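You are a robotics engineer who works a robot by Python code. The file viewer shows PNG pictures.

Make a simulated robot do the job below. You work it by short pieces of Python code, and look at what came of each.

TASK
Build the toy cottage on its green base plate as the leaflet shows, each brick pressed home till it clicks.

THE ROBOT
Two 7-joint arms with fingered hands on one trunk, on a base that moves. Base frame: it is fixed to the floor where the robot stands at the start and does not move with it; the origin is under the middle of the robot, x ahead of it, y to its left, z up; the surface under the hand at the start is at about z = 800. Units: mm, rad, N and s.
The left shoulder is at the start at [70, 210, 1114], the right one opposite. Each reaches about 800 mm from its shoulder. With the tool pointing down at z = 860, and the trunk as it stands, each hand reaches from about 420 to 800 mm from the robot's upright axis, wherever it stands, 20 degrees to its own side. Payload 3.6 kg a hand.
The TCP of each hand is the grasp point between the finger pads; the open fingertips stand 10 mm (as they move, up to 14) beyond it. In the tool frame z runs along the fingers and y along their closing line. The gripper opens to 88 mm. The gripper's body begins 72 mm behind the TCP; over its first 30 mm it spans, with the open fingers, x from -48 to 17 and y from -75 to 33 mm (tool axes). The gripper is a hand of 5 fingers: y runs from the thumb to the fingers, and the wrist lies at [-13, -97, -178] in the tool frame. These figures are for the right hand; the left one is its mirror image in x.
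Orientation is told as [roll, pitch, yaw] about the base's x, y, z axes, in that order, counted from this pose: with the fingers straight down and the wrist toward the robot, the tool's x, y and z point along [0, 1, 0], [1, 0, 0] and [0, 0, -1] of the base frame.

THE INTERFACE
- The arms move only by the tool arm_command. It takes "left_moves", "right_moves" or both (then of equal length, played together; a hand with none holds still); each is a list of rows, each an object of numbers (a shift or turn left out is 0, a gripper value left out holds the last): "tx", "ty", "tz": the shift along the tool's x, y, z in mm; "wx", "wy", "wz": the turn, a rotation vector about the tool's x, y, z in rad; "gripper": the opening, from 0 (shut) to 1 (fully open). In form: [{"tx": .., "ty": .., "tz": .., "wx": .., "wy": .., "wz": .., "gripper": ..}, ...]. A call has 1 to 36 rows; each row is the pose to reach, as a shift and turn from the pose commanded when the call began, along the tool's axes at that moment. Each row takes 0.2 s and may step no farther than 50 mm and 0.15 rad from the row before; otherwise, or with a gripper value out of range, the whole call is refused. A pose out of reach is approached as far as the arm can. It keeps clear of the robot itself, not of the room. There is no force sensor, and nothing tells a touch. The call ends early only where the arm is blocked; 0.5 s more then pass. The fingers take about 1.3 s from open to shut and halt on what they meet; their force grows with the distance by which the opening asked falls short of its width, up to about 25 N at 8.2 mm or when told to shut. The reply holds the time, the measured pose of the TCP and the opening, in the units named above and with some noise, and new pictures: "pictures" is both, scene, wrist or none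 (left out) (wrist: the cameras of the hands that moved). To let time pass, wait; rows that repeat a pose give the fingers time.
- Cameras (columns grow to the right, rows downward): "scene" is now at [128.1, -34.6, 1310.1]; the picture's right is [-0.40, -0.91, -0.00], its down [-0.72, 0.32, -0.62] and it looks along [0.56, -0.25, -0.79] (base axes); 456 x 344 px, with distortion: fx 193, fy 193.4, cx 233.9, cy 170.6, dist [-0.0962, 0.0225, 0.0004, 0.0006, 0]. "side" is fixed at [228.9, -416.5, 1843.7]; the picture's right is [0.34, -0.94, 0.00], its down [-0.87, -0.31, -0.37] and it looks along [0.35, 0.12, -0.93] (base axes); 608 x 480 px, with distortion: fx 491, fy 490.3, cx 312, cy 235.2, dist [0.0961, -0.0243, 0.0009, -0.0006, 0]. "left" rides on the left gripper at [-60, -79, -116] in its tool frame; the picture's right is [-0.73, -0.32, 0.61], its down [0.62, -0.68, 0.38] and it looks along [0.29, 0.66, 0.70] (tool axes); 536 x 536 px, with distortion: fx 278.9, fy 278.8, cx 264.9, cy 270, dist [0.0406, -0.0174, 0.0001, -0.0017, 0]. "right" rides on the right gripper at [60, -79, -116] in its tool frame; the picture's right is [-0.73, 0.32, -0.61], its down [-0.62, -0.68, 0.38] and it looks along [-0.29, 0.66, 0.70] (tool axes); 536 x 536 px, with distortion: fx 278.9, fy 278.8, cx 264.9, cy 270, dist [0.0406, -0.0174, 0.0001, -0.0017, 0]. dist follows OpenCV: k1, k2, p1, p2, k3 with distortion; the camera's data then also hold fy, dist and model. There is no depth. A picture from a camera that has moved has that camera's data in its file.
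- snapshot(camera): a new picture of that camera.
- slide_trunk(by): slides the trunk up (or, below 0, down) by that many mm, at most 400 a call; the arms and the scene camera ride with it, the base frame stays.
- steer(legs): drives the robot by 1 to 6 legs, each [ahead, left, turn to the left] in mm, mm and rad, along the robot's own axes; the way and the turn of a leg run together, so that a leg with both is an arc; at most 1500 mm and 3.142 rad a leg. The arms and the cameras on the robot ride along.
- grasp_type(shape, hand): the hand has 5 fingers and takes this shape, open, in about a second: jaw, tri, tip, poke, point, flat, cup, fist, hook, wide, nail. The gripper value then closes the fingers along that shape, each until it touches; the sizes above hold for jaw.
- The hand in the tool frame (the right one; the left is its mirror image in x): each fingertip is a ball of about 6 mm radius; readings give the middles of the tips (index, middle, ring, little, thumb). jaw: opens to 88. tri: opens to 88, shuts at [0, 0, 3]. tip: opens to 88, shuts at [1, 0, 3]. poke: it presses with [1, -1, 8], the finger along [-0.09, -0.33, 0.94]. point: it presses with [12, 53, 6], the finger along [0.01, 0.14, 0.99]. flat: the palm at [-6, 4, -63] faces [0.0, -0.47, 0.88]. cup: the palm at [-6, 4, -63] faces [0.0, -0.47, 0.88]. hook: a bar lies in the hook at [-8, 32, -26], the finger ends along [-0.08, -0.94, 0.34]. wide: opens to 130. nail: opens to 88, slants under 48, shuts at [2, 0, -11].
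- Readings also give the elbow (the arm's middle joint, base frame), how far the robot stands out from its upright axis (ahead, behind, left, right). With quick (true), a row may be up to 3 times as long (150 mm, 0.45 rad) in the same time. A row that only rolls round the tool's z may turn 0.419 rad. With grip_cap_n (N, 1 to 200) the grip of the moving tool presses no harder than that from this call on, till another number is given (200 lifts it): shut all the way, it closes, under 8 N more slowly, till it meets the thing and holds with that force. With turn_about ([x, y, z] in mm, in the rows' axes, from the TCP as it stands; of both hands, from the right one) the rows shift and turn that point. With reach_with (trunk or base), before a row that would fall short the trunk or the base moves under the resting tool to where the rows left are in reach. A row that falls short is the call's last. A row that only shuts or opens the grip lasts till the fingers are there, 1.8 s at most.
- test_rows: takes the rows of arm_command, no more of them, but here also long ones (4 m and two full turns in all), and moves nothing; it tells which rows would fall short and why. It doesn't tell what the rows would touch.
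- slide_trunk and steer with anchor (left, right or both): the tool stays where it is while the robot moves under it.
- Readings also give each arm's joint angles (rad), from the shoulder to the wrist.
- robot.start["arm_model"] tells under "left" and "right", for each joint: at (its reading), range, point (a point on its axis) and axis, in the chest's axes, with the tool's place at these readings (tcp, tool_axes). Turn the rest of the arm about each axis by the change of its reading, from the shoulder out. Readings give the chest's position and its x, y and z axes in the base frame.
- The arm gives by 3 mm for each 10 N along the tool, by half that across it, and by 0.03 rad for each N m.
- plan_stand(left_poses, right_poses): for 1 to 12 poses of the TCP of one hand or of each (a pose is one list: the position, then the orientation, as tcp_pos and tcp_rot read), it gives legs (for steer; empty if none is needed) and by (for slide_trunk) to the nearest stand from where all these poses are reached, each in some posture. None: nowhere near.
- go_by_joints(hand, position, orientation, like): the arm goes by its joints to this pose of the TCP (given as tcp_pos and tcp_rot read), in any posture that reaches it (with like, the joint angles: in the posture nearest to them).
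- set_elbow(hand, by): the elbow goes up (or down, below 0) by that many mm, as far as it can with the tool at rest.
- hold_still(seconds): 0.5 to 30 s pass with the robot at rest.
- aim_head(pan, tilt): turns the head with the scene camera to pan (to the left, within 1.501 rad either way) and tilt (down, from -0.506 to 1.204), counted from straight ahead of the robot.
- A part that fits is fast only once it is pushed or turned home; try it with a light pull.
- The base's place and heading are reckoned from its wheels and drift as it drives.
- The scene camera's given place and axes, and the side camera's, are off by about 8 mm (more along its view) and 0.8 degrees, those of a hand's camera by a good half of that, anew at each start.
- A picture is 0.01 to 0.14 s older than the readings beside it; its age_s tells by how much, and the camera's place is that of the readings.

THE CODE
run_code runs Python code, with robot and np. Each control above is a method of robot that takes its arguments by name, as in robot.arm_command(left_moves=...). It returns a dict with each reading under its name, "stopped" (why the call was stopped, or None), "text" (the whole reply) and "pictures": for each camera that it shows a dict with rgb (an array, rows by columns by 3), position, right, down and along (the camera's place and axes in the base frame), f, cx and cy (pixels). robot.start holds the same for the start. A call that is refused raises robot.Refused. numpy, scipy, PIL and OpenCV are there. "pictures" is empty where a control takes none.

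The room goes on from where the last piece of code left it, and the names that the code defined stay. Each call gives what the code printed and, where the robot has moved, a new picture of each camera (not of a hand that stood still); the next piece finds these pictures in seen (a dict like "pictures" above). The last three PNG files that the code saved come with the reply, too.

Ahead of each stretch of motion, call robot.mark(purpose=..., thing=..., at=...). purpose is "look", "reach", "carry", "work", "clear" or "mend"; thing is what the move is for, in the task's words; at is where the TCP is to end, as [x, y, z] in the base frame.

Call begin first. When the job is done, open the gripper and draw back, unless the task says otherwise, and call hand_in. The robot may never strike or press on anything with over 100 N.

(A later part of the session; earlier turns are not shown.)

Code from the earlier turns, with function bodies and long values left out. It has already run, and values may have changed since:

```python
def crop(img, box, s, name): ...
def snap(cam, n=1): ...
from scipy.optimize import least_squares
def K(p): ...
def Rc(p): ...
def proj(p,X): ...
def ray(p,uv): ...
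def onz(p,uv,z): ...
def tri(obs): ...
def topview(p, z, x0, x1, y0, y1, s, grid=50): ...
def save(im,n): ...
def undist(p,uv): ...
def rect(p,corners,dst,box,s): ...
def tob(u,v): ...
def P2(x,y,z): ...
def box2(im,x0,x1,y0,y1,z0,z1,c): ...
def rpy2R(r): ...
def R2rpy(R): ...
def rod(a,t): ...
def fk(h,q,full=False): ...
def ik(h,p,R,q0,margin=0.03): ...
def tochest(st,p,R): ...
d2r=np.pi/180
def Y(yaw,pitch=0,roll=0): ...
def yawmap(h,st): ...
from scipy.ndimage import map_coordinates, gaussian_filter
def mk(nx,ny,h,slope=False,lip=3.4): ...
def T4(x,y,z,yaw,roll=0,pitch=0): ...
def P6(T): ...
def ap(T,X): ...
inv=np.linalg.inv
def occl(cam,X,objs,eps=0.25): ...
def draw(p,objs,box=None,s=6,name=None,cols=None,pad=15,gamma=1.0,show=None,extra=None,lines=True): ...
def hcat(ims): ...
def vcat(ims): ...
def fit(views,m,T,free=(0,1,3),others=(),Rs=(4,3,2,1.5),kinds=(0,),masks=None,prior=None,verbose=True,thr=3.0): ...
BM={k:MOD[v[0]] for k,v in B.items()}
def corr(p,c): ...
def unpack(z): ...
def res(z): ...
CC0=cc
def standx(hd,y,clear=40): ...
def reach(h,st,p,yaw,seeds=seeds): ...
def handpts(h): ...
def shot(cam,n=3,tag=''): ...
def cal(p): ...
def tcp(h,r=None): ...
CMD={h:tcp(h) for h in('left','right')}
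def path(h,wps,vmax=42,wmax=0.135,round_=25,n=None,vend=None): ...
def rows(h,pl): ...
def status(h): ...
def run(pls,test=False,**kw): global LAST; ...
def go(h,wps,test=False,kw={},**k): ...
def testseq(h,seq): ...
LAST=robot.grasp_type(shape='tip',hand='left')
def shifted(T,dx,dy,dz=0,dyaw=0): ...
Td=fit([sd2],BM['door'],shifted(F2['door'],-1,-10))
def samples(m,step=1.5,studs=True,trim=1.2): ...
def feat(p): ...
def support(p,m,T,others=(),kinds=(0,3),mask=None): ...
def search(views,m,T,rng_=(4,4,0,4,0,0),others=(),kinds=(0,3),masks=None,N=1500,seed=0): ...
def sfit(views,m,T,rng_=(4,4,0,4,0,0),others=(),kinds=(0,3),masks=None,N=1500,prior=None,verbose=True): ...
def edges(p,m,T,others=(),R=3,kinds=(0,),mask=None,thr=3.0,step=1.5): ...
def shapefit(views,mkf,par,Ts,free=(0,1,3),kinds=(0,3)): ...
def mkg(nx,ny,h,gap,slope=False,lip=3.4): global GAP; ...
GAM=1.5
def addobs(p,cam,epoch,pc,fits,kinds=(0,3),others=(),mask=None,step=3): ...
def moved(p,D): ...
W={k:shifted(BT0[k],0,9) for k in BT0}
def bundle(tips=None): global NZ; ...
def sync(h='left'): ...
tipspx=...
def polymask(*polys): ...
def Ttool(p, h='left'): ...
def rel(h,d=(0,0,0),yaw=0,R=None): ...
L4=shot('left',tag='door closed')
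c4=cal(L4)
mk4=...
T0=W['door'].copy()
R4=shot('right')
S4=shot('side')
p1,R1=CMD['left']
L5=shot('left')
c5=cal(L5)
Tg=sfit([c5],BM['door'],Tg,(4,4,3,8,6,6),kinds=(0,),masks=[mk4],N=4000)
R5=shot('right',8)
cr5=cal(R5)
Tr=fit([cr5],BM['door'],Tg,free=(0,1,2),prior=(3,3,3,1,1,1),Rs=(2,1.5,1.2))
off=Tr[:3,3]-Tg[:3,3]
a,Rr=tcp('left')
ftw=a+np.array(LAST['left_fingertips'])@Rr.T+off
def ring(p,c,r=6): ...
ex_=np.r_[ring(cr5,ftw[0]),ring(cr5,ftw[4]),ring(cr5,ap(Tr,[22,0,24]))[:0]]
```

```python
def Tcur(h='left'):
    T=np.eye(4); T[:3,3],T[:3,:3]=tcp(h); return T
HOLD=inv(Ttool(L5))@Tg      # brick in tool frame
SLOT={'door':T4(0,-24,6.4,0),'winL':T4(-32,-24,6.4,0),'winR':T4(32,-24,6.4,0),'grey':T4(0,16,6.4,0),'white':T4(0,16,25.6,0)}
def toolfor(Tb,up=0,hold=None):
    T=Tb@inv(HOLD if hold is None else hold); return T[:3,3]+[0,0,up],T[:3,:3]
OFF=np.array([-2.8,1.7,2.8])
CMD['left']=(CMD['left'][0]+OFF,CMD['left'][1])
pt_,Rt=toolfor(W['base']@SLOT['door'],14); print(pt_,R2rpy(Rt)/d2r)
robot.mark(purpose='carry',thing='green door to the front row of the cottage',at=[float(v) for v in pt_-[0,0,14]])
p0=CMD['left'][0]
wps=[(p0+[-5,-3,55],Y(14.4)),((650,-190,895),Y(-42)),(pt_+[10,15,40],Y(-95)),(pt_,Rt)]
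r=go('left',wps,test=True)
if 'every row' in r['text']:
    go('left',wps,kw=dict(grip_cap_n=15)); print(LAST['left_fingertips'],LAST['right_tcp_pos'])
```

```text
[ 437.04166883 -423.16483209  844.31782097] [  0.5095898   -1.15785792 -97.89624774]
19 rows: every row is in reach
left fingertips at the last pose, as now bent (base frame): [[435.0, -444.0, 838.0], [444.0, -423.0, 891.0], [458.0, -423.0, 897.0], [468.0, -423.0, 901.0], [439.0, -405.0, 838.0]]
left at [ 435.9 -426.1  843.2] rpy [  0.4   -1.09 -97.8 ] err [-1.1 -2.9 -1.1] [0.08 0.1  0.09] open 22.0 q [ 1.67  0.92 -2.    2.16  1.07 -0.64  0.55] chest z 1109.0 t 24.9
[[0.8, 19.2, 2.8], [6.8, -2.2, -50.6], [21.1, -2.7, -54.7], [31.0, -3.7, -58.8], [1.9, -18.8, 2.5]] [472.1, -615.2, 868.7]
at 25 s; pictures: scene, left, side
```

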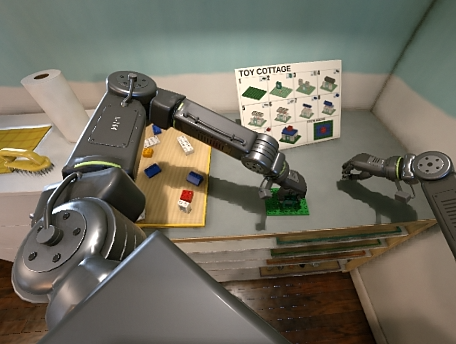

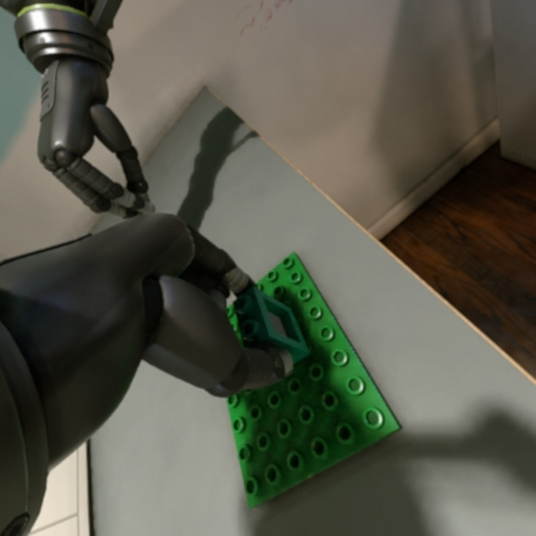

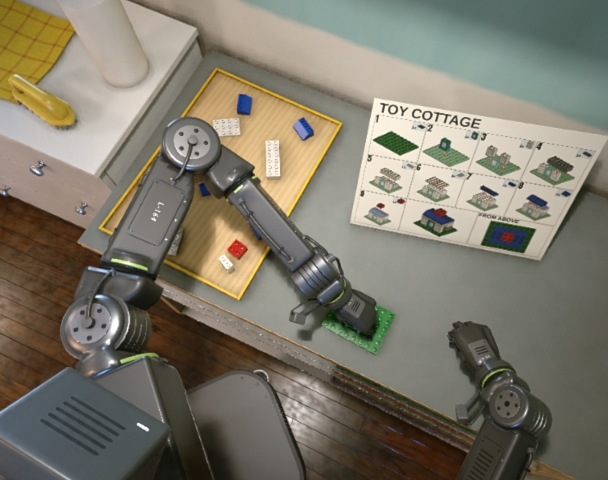

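```python
from scipy.ndimage import binary_dilation, binary_opening, binary_closing
PLACED={'base':np.eye(4)}
def handmask(p,polys=(),auto=True):
    m=polymask(*polys) if polys else np.zeros((536,536),bool)
    return m
def greenmask(p):
    f=gaussian_filter(p['rgb'].astype(np.float32),(0.8,0.8,0))+2
    g=(f[...,1]>1.35*f[...,0])&(f[...,1]>1.3*f[...,2])
    return binary_closing(g,iterations=3)
def reg(p,others=(),mask=None,Rs=(5,3,2,1.5,1.2),use=None,verbose=True,init=None,kinds=None):
    """camera in the plate's frame, from the plate and the bricks on it"""
    pc=init if init is not None else moved(cal(p),inv(W['base'])); c=np.zeros(6)
    gm=~binary_dilation(greenmask(p),iterations=2)
    allo=[(BM[k],T) for k,T in PLACED.items()]+list(others)
    for R in Rs:
        q=corr(pc,c); q[('g',GAM)]=p.setdefault(('g',GAM),gaussian_filter((255*(p['rgb'].astype(np.float32)/255)**GAM)*1.5,(0.5,0.5,0))); obs=[]
        for i,(k,T) in enumerate(PLACED.items()):
            if use is not None and k not in use: continue
            oth=allo[:i]+allo[i+1:]
            mm=mask
            if k=='base': mm=gm if mask is None else gm|mask
            kd=(0,1,2,3) if (k=='base' and p['cam']=='right' and R<2.5) else (0,3) if R<4 else (0,)
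            X,u,n,w=edges(q,BM[k],T,oth,R,kinds or kd,mm)
            obs.append((ap(T,X),u,n,w))
        X,u,n,w=[np.concatenate(a) for a in zip(*obs)]
        def res(z): return np.r_[((proj(corr(pc,z),X)-u)*n).sum(1)*w,z/[4,4,4,.5,.5,.5]*0.5]
        s=least_squares(res,c,loss='cauchy',f_scale=max(0.35,R/5)); c=s.x
    if verbose: print('reg',p['cam'],c.round(2),'n',len(X),'med',np.median(np.abs(s.fun)).round(2))
    q=corr(pc,c); return q
def Tcam(p):
    T=np.eye(4); T[:3,:3]=Rc(p).T; T[:3,3]=p['position']; return T
def plate_world(p,q): return Tcam(cal(p))@inv(Tcam(q))
def placed(): return [(BM[k],T) for k,T in PLACED.items()]
L6=shot('left',tag='door over'); R6=shot('right')
Tb0=inv(W['base'])@Tcur()@HOLD; print(P6(Tb0).round(1))
ql=reg(L6,[(BM['door'],Tb0)]); qr=reg(R6,[(BM['door'],Tb0)])
print(P6(plate_world(L6,ql)).round(2),P6(plate_world(R6,qr)).round(2))
Tb0=inv(plate_world(L6,ql))@Tcur()@HOLD; print(P6(Tb0).round(1))
draw(ql,placed()+[(BM['door'],Tb0)],s=1100,name='a.png',gamma=0.6); draw(qr,placed()+[(BM['door'],Tb0)],s=1100,name='b.png',gamma=0.6,pad=25);
```

```text
[  3.  -24.8  19.3   0.1  -0.1   0.1]
reg left [ 0.47  3.6  -1.53 -0.2   0.17 -0.12] n 626 med 0.25
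reg right [-0.96 -0.23  0.32  0.13 -0.12  0.03] n 1507 med 0.27
[ 457.94 -433.46  796.69  -97.67   -0.13    0.22] [ 459.51 -431.06  797.46  -97.67   -0.07    0.09]
[  0.1 -23.2  19.1  -0.    0.   -0.1]
at 25 s; pictures: a.png, b.png
```

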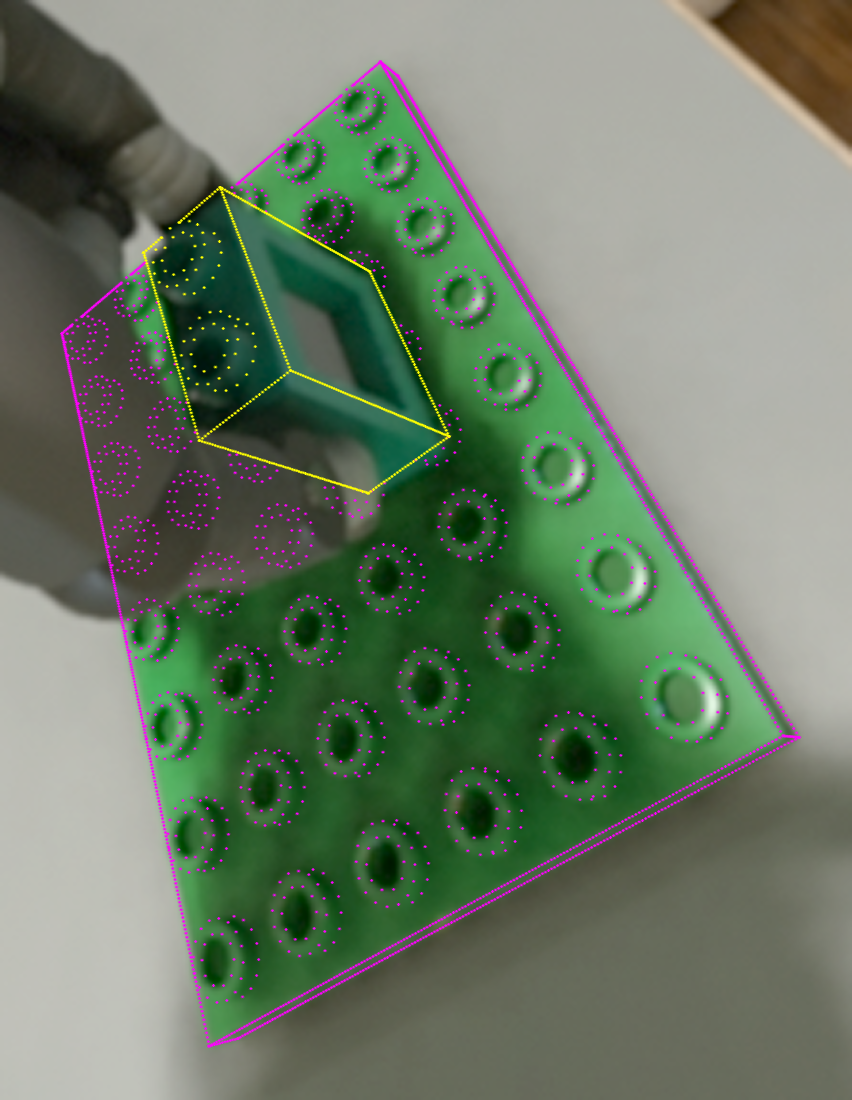

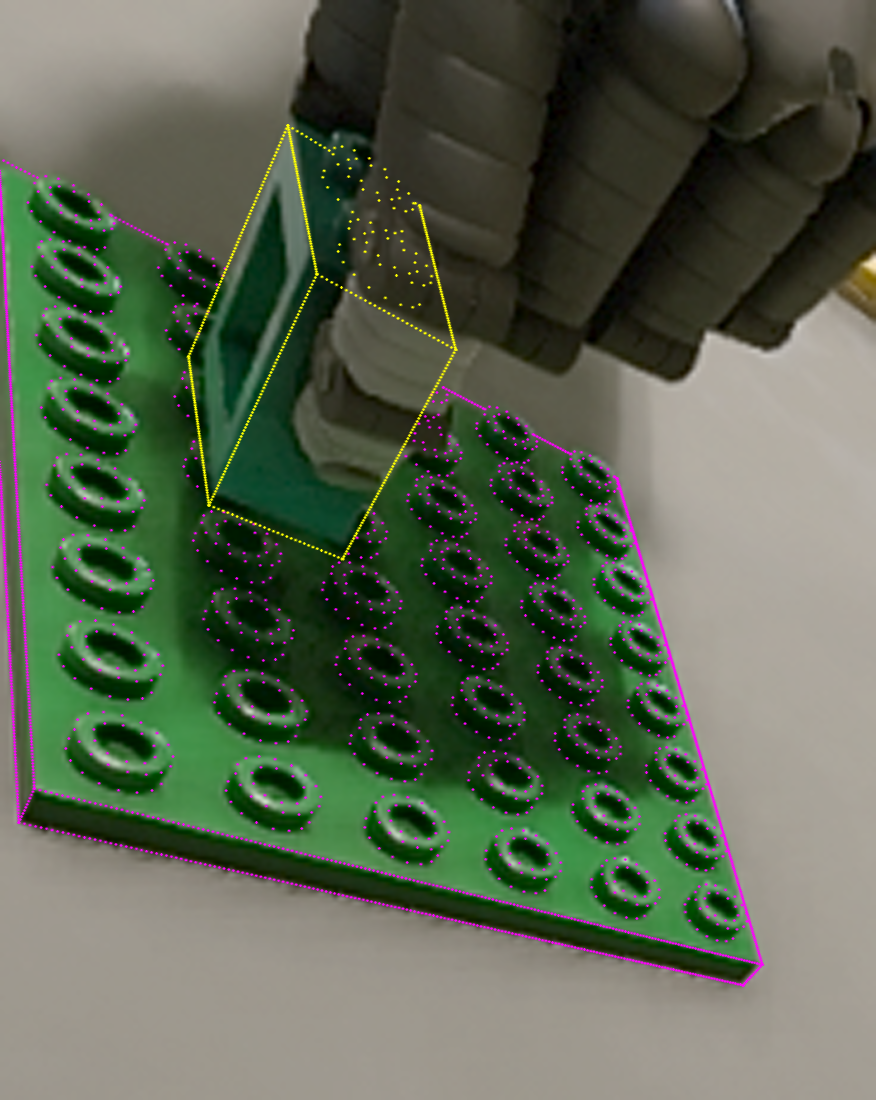

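```python
def huemask(p,kind):
    f=gaussian_filter(p['rgb'].astype(np.float32),(0.8,0.8,0))+2; r,g,b=f[...,0],f[...,1],f[...,2]
    m={'teal':(g>1.25*r)&(b>1.0*r)&(g<1.7*b),'blue':(b>1.25*r)&(b>1.15*g),'red':(r>1.8*g)&(r>1.8*b),'green':(g>1.35*r)&(g>1.3*b)}[kind]
    return ~binary_dilation(binary_opening(m),iterations=2)
Tb=fit([ql,qr],BM['door'],Tb0,free=range(6),others=placed(),Rs=(2,1.5,1.2),masks=[mk4,huemask(R6,'teal')])
save(hcat([draw(qr,[(BM['door'],Tb)],s=800,pad=14,gamma=0.55),draw(qr,[(BM['door'],Tb)],s=800,pad=14,gamma=0.55,lines=False)]),'a.png')
save(hcat([draw(ql,[(BM['door'],Tb)],s=700,pad=14,gamma=0.55),draw(ql,[(BM['door'],Tb)],s=700,pad=14,gamma=0.55,lines=False)]),'b.png')
print(ap(inv(Tb)@inv(plate_world(L6,ql))@Tcur(),LAST['left_fingertips']).round(1))
```

```text
fit [ -1.26 -22.37  20.44   1.57   2.08   7.38] n [99, 21] med 0.24
[[ 12.8   0.7  25.5]
 [-16.2   8.7  74.9]
 [-16.9  23.1  78.5]
 [-18.3  33.1  82.2]
 [-24.7   2.7  20. ]]
at 25 s; pictures: a.png, b.png
```

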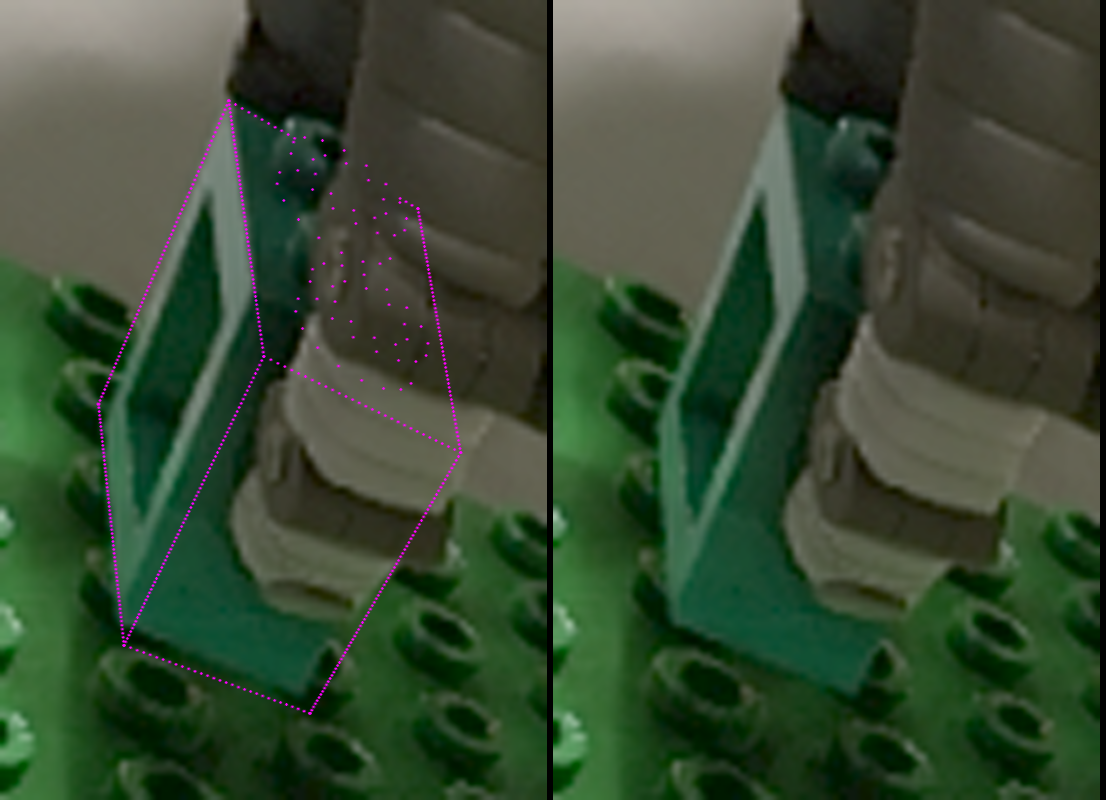

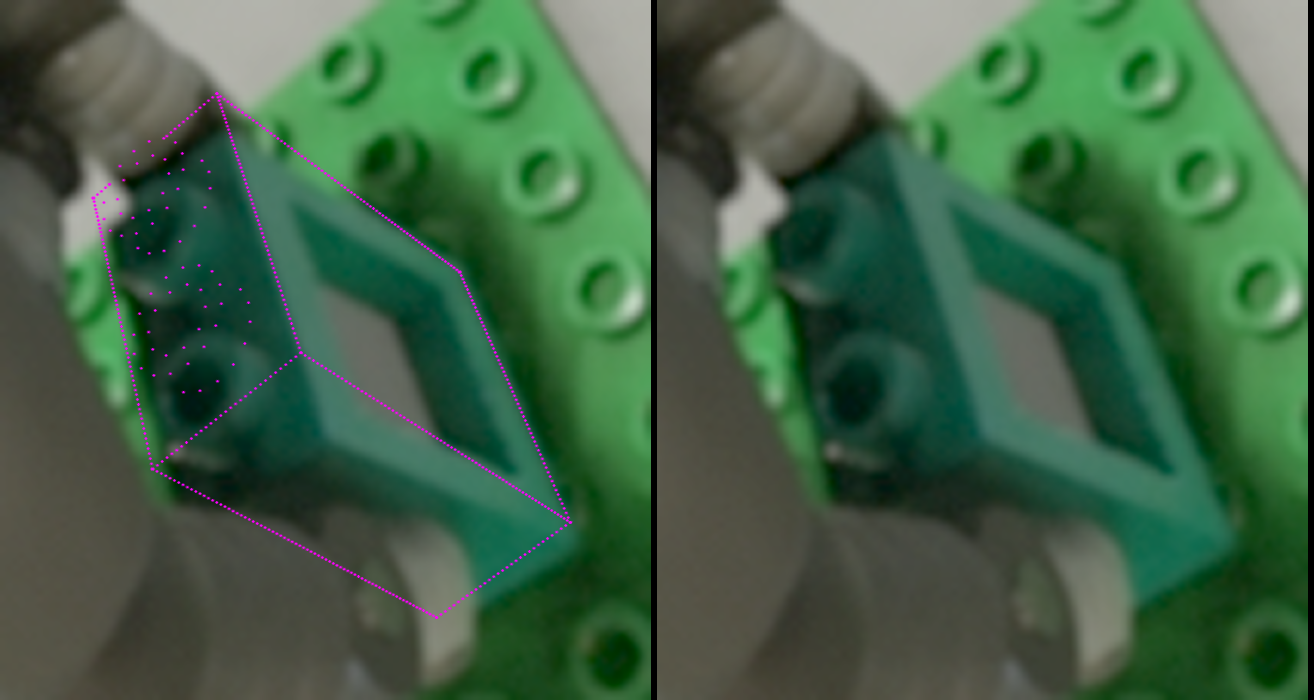

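```python
def zinfo(q,objs,s,pad):
    draw(q,objs,s=s,pad=pad,lines=False); return draw.last
def unz(z,pts): return (np.array(pts,float)+0.5)/z[2]-0.5+[z[0],z[1]]
def pfit(obs,T,prior=(5,5,5,5,3,3)):
    x0=P6(T)
    def res(x): return np.concatenate([(proj(q,ap(T4(*x),X))-u).ravel() for q,X,u in obs]+[(x-x0)/prior*0.5])
    s=least_squares(res,x0,loss='soft_l1',f_scale=0.7); print('pfit',s.x.round(2),s.fun[:-6].round(1)); return T4(*s.x)
zl=zinfo(ql,[(BM['door'],Tb)],700,14); zr=zinfo(qr,[(BM['door'],Tb)],800,14)
a,b,h=15.8,7.8,38.4
T1=pfit([(ql,[(-a,-b,h),(a,-b,h),(-a,-b,0),(a,-b,0),(a,b,h)],unz(zl,[(325,440),(228,132),(578,540),(458,268),(113,228)])),
         (qr,[(-a,-b,h),(a,-b,h),(a,-b,0),(a,b,0),(-a,-b,0)],unz(zr,[(230,102),(255,292),(117,618),(302,695),(107,425)]))],Tb0)
mr=polymask(unz(zr,[(345,0),(330,190),(300,330),(235,490),(250,590),(350,630),(700,600),(700,0)]))
Tb=fit([ql,qr],BM['door'],T1,free=range(6),others=placed(),Rs=(1.2,1.0),masks=[mk4,mr],prior=(1,1,1,1,1,1))
save(hcat([draw(qr,[(BM['door'],Tb)],s=800,pad=14,gamma=0.55),draw(ql,[(BM['door'],Tb)],s=800,pad=14,gamma=0.55)]),'a.png')
```

```text
pfit [ -1.67 -22.28  19.74  -2.69   1.32  -0.32] [ 0.5  0.  -0.3 -0.4  0.   0.9  0.5  0.  -2.4 -0.1  0.5 -0.6  0.  -0.2 -0.2  0.6 -0.1  0.6 -0.4  0.2]
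fit [ -1.77 -22.19  20.03  -2.51   1.78  -0.45] n [122, 107] med 0.1
at 25 s; pictures: a.png
```

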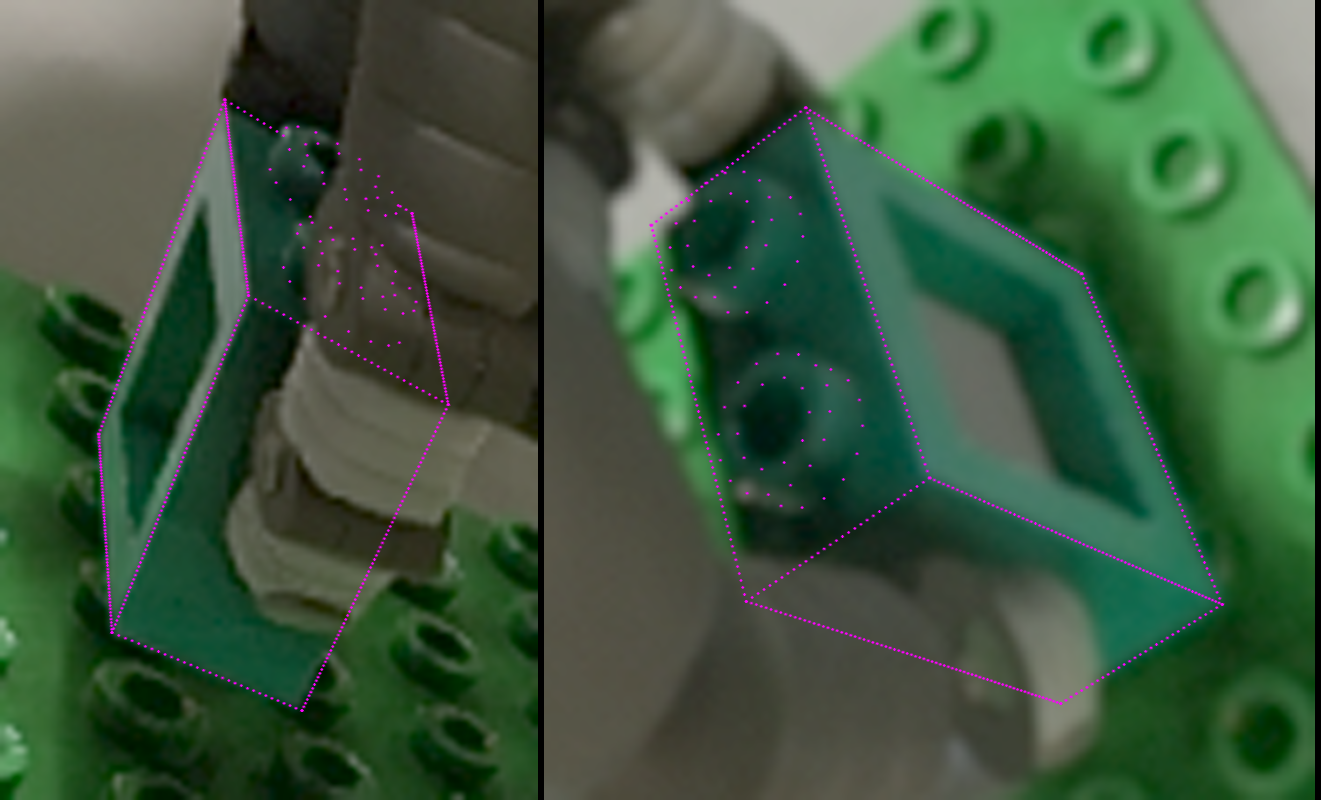

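```python
def cmdT(h='left'):
    T=np.eye(4); T[:3,3],T[:3,:3]=CMD[h]; return T
def aligned(Tb,slot,up,Pw,h='left'):
    Tt=slot.copy(); Tt[2,3]+=up
    T=Pw@Tt@inv(Tb)@inv(Pw)@cmdT(h); return T[:3,3],T[:3,:3]
def look(name,Tb0,masks=None,free=range(6),prior=(1.5,1.5,1.5,1.5,1,1),Rs=(2,1.5,1.2,1.0),kinds=(0,),show=True,s=750,gamma=0.55,n=3):
    global Lp_,Rp_,ql,qr,Pw
    Lp_=shot('left',n); Rp_=shot('right',n)
    ql=reg(Lp_,[(BM[name],Tb0)]); qr=reg(Rp_,[(BM[name],Tb0)]); Pw=plate_world(Lp_,ql)
    print('plate',P6(Pw).round(2),P6(plate_world(Rp_,qr)).round(2))
    return Pw
def showfit(name,Tb,s=750,gamma=0.55,pad=14,fn='a.png',lines=True,allp=False):
    global zl,zr
    objs=[(BM[name],Tb)]+placed(); sh=None if allp else [0]
    a=draw(ql,objs,s=s,pad=pad,gamma=gamma,show=sh,lines=lines); zl=draw.last
    b=draw(qr,objs,s=s,pad=pad,gamma=gamma,show=sh,lines=lines); zr=draw.last
    save(hcat([a,b]),fn); print('split',a.shape[1]+6)
Pw=plate_world(L6,ql); HOLD=inv(Tcur())@Pw@Tb
p1,R1=aligned(Tb,SLOT['door'],5.5,Pw)
go('left',[(p1,R1)],n=2)
look('door',shifted(SLOT['door'],0,0,5.5))
Tb0=inv(Pw)@Tcur()@HOLD; print(P6(Tb0).round(2))
def movemask(m,q0,T0,q1,T1):
    d=proj(q1,ap(T1,[0,0,20]))-proj(q0,ap(T0,[0,0,20])); return np.roll(m,(int(round(d[1])),int(round(d[0]))),(0,1))
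mr1=movemask(mr,qr,Tb,qr,Tb0)
Tb=fit([ql,qr],BM['door'],Tb0,free=range(6),others=placed(),Rs=(1.5,1.2,1.0),masks=[mk4,mr1],prior=(1,1,1,1,1,1))
showfit('door',Tb)
```

```text
left at [ 433.5 -426.2  833.2] rpy [ -1.2   -0.52 -95.28] err [-2.1 -1.3 -3. ] [ 0.11 -0.05  0.08] open 21.5 q [ 1.64  0.91 -2.    2.15  1.04 -0.65  0.61] chest z 1109.0 t 25.8
reg left [ 0.42  3.3  -1.83 -0.3   0.08 -0.11] n 612 med 0.25
reg right [-1.22 -0.19  0.12  0.11 -0.2   0.03] n 1457 med 0.28
plate [ 458.7  -433.44  796.44  -97.59   -0.05    0.24] [ 459.51 -431.03  797.43  -97.65   -0.14    0.08]
[ -1.5  -25.9   10.27  -0.09   0.05   0.03]
fit [ -2.77 -24.93   8.67   1.16   1.56  -0.1 ] n [70, 49] med 0.25
split 736
at 26 s; pictures: scene, left, side, a.png
```

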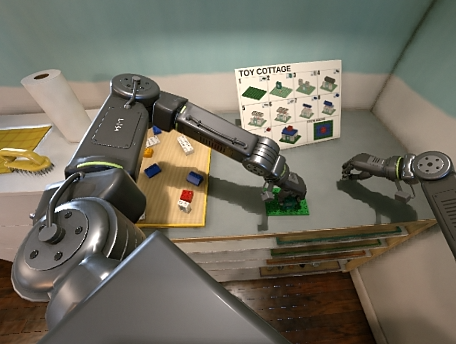

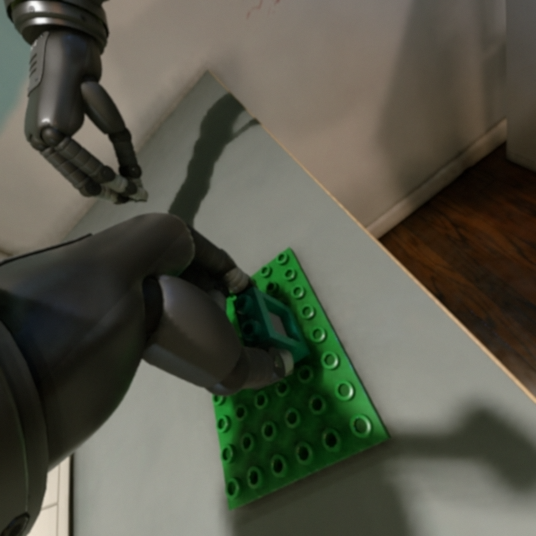

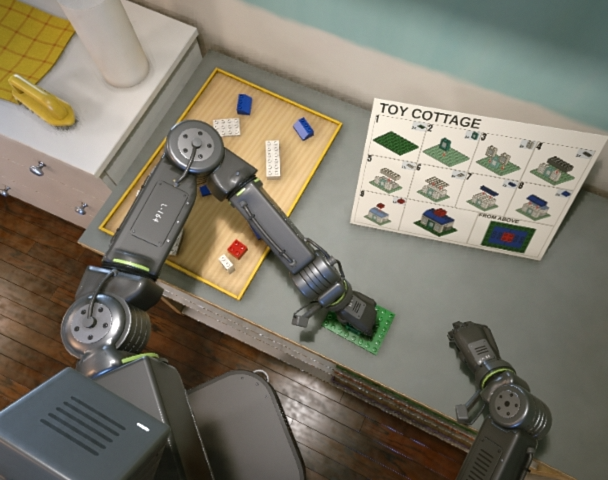

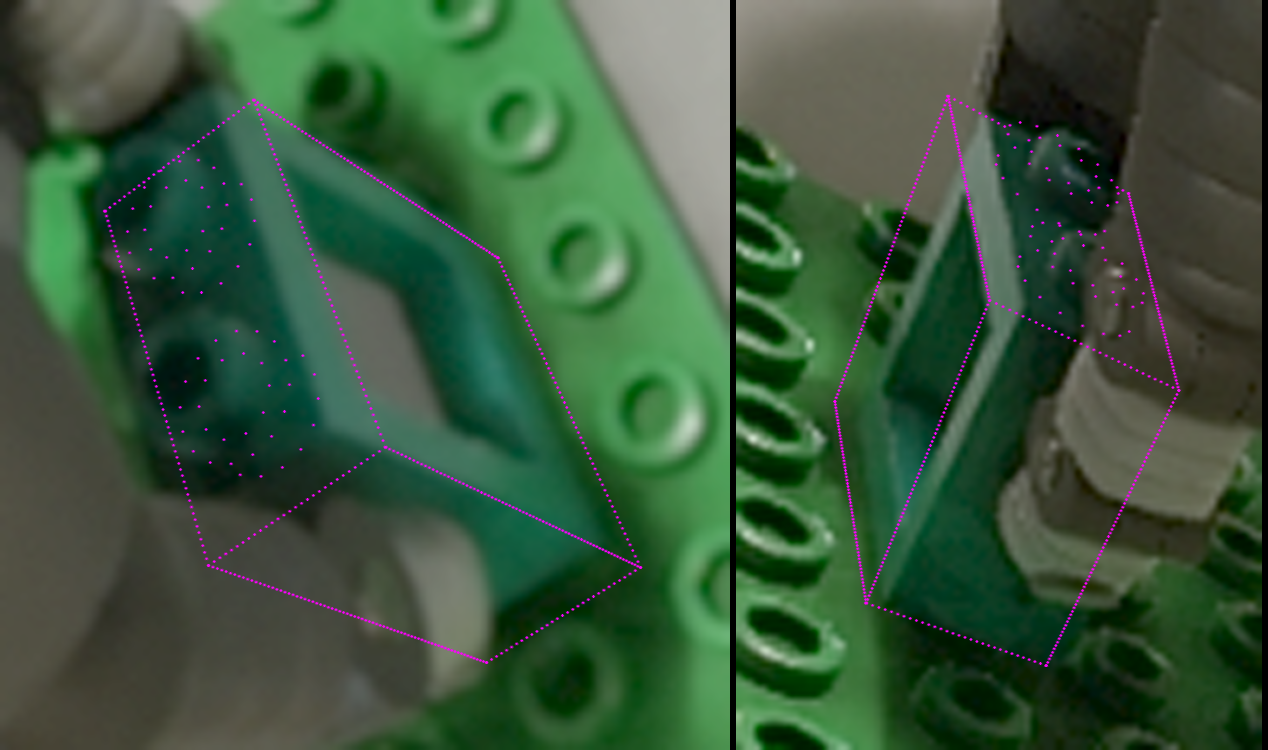

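```python
T1=pfit([(ql,[(-a,-b,h),(a,-b,h),(-a,-b,0),(a,-b,0)],unz(zl,[(325,432),(222,88),(605,532),(478,240)])),
         (qr,[(-a,-b,h),(a,-b,h),(a,-b,0)],unz(zr,[(249,115),(286,308),(149,600)]))],Tb0) if False else None
a_,b_,h_=15.8,7.8,38.4
T1=pfit([(ql,[(-a_,-b_,h_),(a_,-b_,h_),(-a_,-b_,0),(a_,-b_,0)],unz(zl,[(325,432),(222,88),(605,532),(478,240)])),
         (qr,[(-a_,-b_,h_),(a_,-b_,h_),(a_,-b_,0)],unz(zr,[(249,115),(286,308),(149,600)]))],Tb0)
Tb=fit([ql,qr],BM['door'],T1,free=range(6),others=placed(),Rs=(1.2,1.0),masks=[mk4,mr1],prior=(1,1,1,1,1,1))
showfit('door',Tb); showfit('door',Tb,fn='b.png',lines=False,gamma=0.45)
print(LAST['left_fingertips'])
```

```text
pfit [ -0.53 -24.07  10.21  -0.37  -0.34  -0.03] [ 0.7  0.1 -0.9 -0.4  0.1  2.2 -0.4 -0.3  0.5 -0.6 -0.1  0.2 -0.9  0.8]
fit [ -0.23 -23.85  10.79   0.08   0.25  -0.28] n [106, 93] med 0.16
split 735
split 735
[[0.8, 19.2, 2.8], [6.8, -2.2, -50.6], [21.1, -2.7, -54.7], [31.0, -3.7, -58.8], [1.9, -18.8, 2.5]]
at 26 s; pictures: a.png, b.png
```

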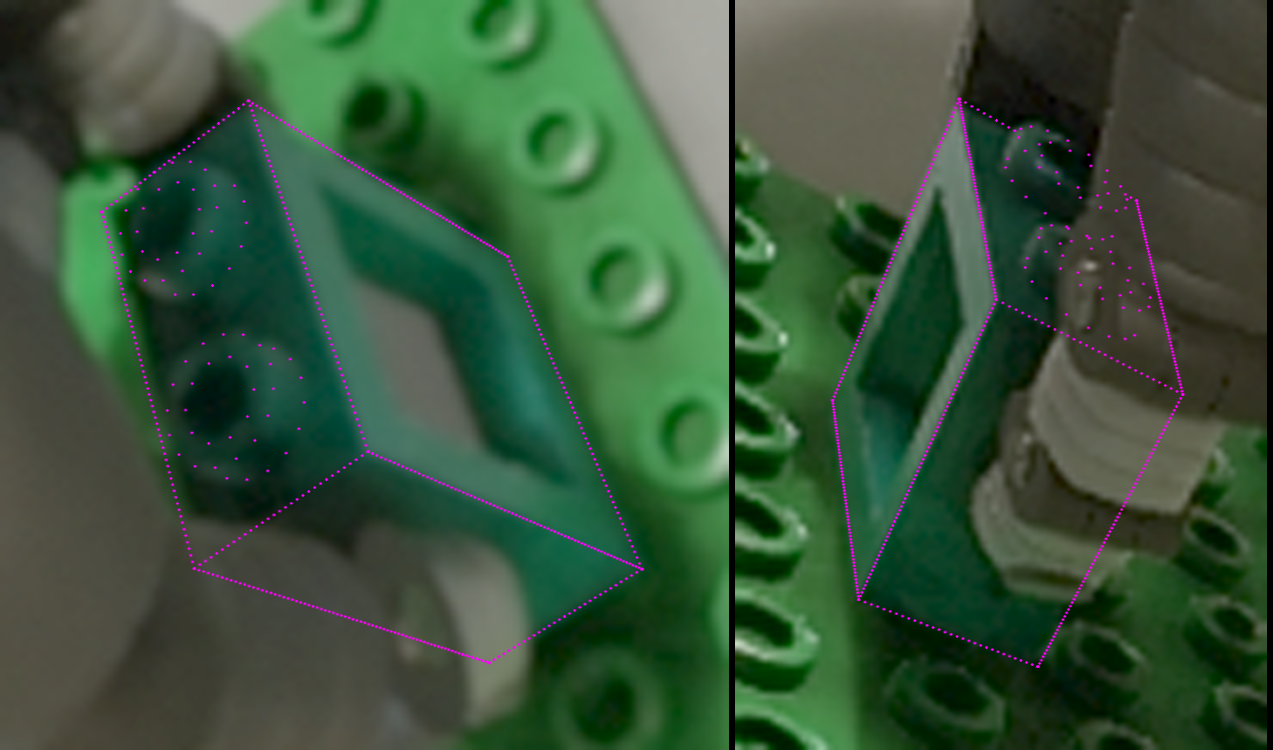

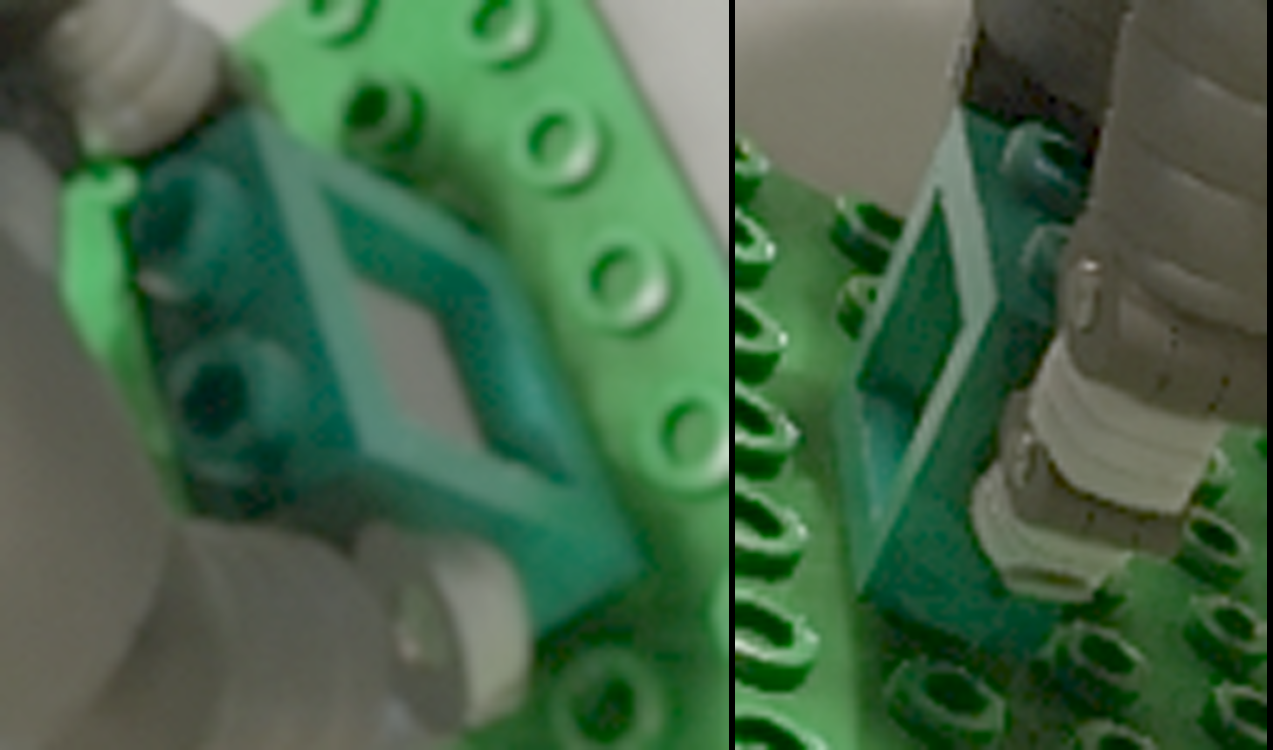

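```python
robot.mark(purpose='work',thing='press the green door home',at=[434,-426,828])
p0,R0_=CMD['left']; rd0=tcp('left')[0]
run({'left':[(p0-[0,0,d],R0_,0.0) for d in (3,6,9,9)]})
print('moved',tcp('left')[0]-rd0,LAST['left_fingertips'])
look('door',SLOT['door'])
mr1=movemask(mr,qr,shifted(SLOT['door'],-1.8,1.8,13.6),qr,SLOT['door'])
Tb=sfit([ql,qr],BM['door'],shifted(SLOT['door'],0,0,2),(1.5,1.5,3,2,2,2),others=placed(),kinds=(0,),masks=[mk4,mr1],prior=(1,1,1,1,1,1))
showfit('door',Tb); showfit('door',Tb,fn='b.png',lines=False,gamma=0.45)
```

```text
left at [ 435.3 -427.   827.4] rpy [ -1.2   -0.52 -95.34] err [-0.3 -2.1  0.2] [ 0.11 -0.05  0.02] open 22.4 q [ 1.62  0.91 -2.    2.14  1.03 -0.64  0.61] chest z 1108.8 t 26.6
moved [ 1.8 -0.8 -5.8] [[-0.7, 19.0, 2.8], [6.8, -2.2, -50.6], [21.1, -2.7, -54.7], [31.0, -3.7, -58.8], [0.7, -19.4, 2.9]]
reg left [ 0.46  3.08 -0.39 -0.31  0.17 -0.16] n 617 med 0.24
reg right [-0.88  0.05  0.17  0.17 -0.14  0.02] n 1431 med 0.26
plate [ 458.36 -432.19  797.18  -97.59   -0.14    0.29] [ 459.45 -430.62  797.53  -97.63   -0.07    0.1 ]
fit [ -0.04 -23.86   6.11   0.14   0.1    0.22] n [82, 71] med 0.14
split 736
split 736
at 27 s; pictures: scene, left, side, a.png, b.png
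```

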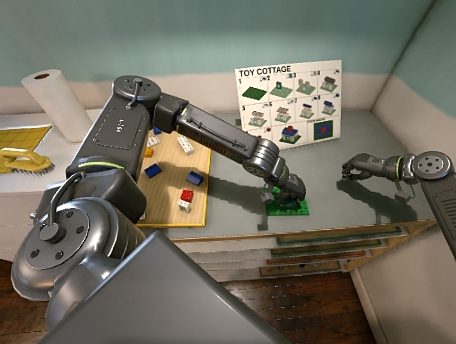

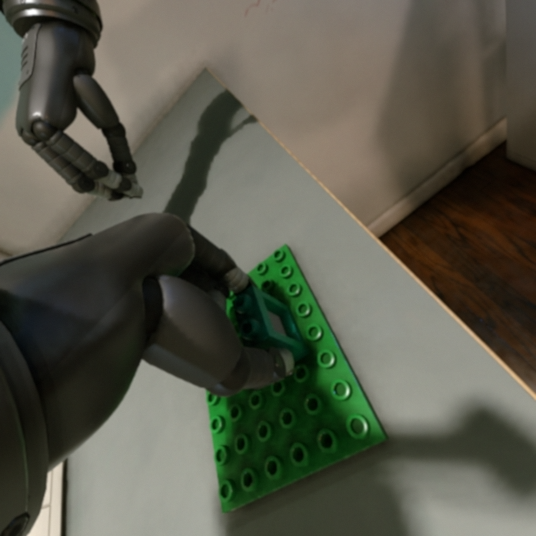

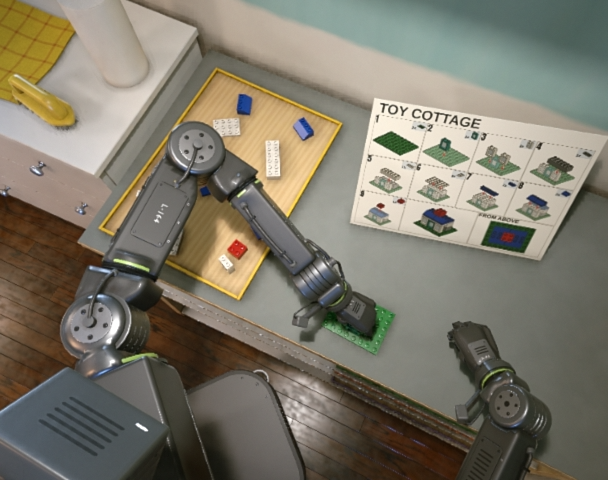

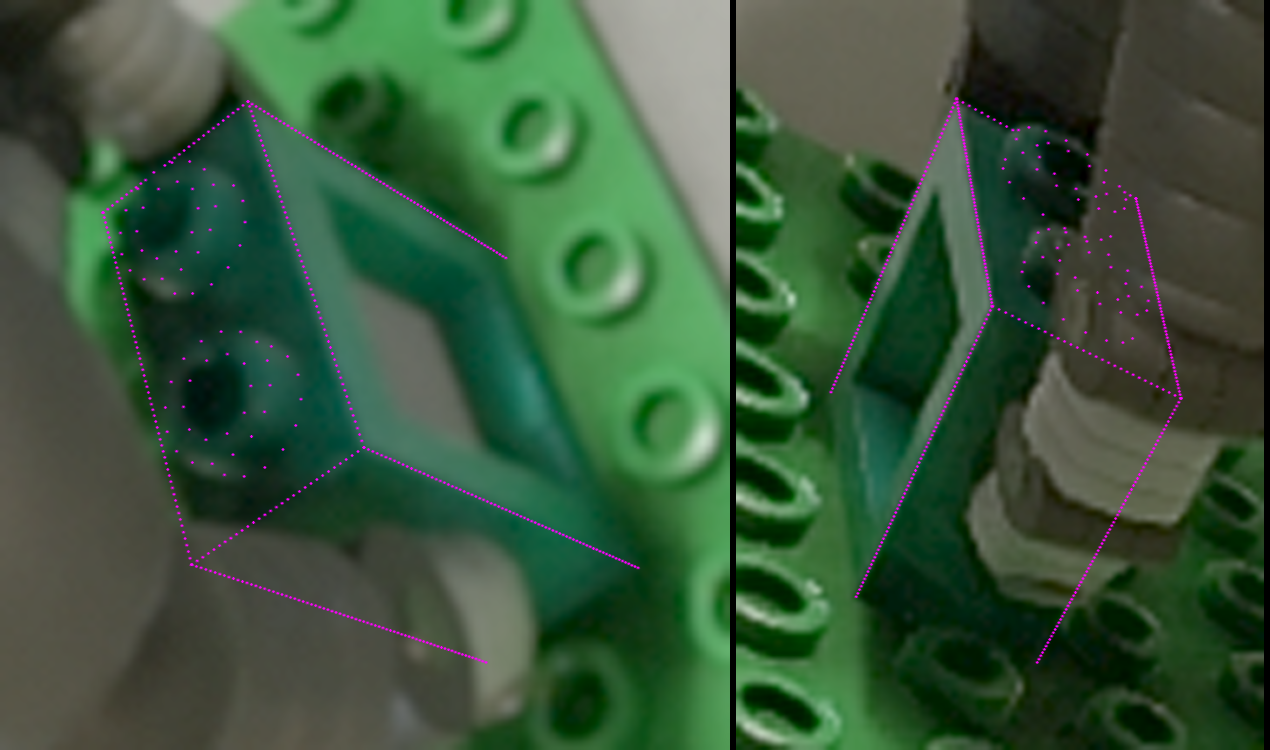

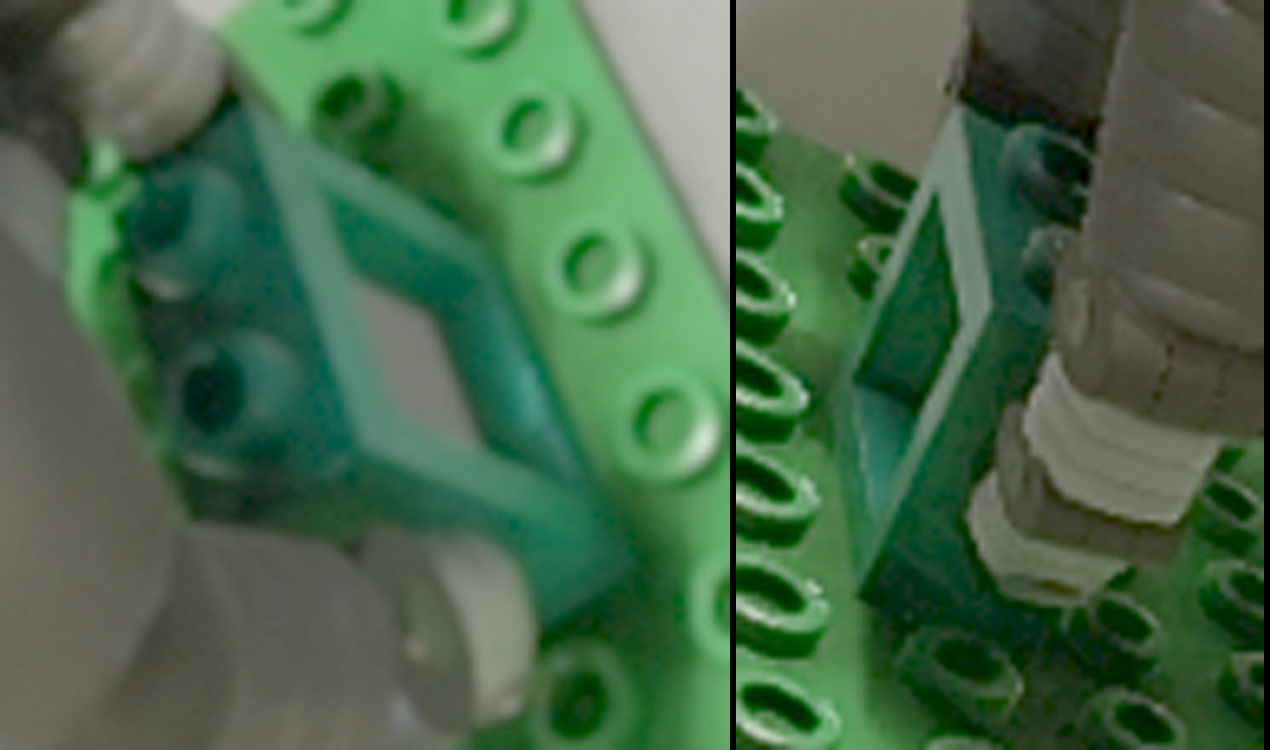

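```python
robot.mark(purpose='work',thing='light pull on the green door',at=[434,-426,831])
p0,R0_=CMD['left']; rd0=tcp('left')[0]
run({'left':[(p0+[0,0,d],R0_,0.0) for d in (4,7,7)]},grip_cap_n=4)
print('moved',tcp('left')[0]-rd0,LAST['left_fingertips'])
look('door',SLOT['door'])
Tb=sfit([ql,qr],BM['door'],shifted(SLOT['door'],0,0,1),(1.5,1.5,3,2,2,2),others=placed(),kinds=(0,),masks=[mk4,mr1],prior=(1,1,1,1,1,1))
showfit('door',Tb)
```

```text
left at [ 435.4 -427.2  831.1] rpy [ -1.2   -0.52 -95.34] err [-0.2 -2.3 -3.1] [ 0.11 -0.05  0.02] open 25.2 q [ 1.63  0.91 -1.99  2.14  1.04 -0.64  0.6 ] chest z 1108.0 t 27.8
moved [ 0.1 -0.2  3.7] [[-0.7, 19.0, 2.8], [6.7, -2.0, -48.9], [21.1, -4.1, -53.6], [31.6, -5.5, -58.2], [0.0, -19.4, 2.4]]
reg left [ 2.    3.98 -2.29 -1.07  0.77 -0.89] n 500 med 0.49
reg right [-10.82   0.68  -5.51   0.46  -2.6   -0.02] n 1415 med 0.29
plate [ 458.8  -431.6   795.12  -96.88   -0.83    0.99] [ 458.83 -429.38  798.83  -96.16   -2.05    0.06]
fit [  1.7  -24.2    7.05  -0.16   0.39  -0.68] n [74, 92] med 0.15
split 742
at 28 s; pictures: scene, left, side, a.png
```

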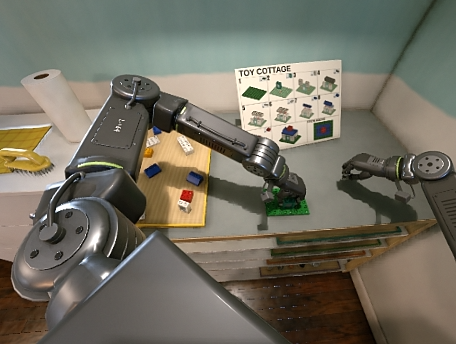

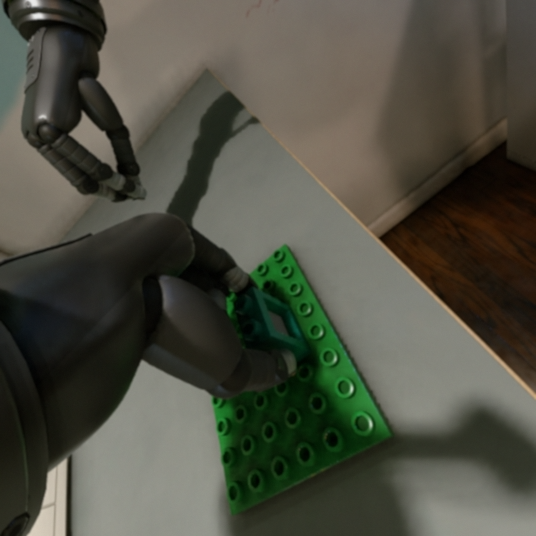

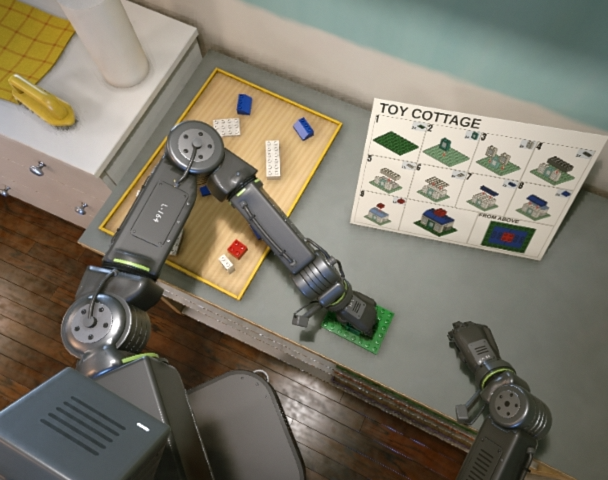

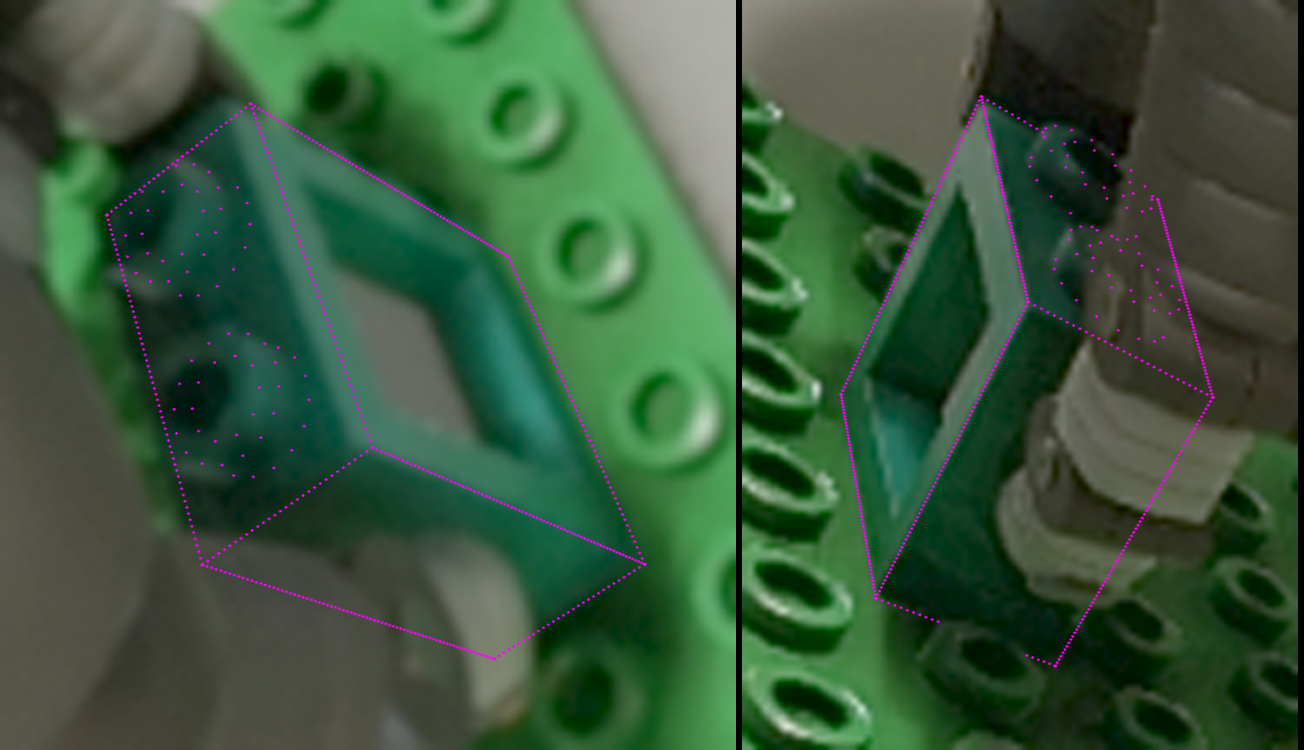

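```python
robot.mark(purpose='clear',thing='green door',at=[436,-427,885])
p0,R0_=CMD['left']
run({'left':[(p0-[0,0,3.5],R0_,0.0),(p0-[0,0,3.5],R0_,46/88),(p0-[0,0,3.5],R0_,46/88)]})
print(LAST['left_fingertips'])
PLACED['door']=SLOT['door']
R7=shot('right'); qr=reg(R7,Rs=(8,5,3,2,1.5,1.2)); print(P6(plate_world(R7,qr)).round(2))
draw(qr,placed(),s=1000,name='a.png',gamma=0.6,pad=25,lines=True);
```

```text
left at [ 435.9 -428.   827. ] rpy [ -1.2   -0.52 -95.34] err [ 0.3 -3.1 -3.7] [ 0.11 -0.05  0.02] open 45.9 q [ 1.62  0.91 -1.99  2.14  1.03 -0.64  0.61] chest z 1108.0 t 29.7
[[-0.5, 28.3, 3.5], [7.4, -2.4, -40.2], [21.1, -5.9, -46.7], [30.6, -7.1, -51.8], [0.2, -30.3, 3.1]]
reg right [-5.79 -2.21 -5.07  1.49 -1.15 -0.86] n 1431 med 0.28
[ 459.66 -429.48  797.3   -95.75   -0.13    0.1 ]
at 30 s; pictures: scene, left, side, a.png
```

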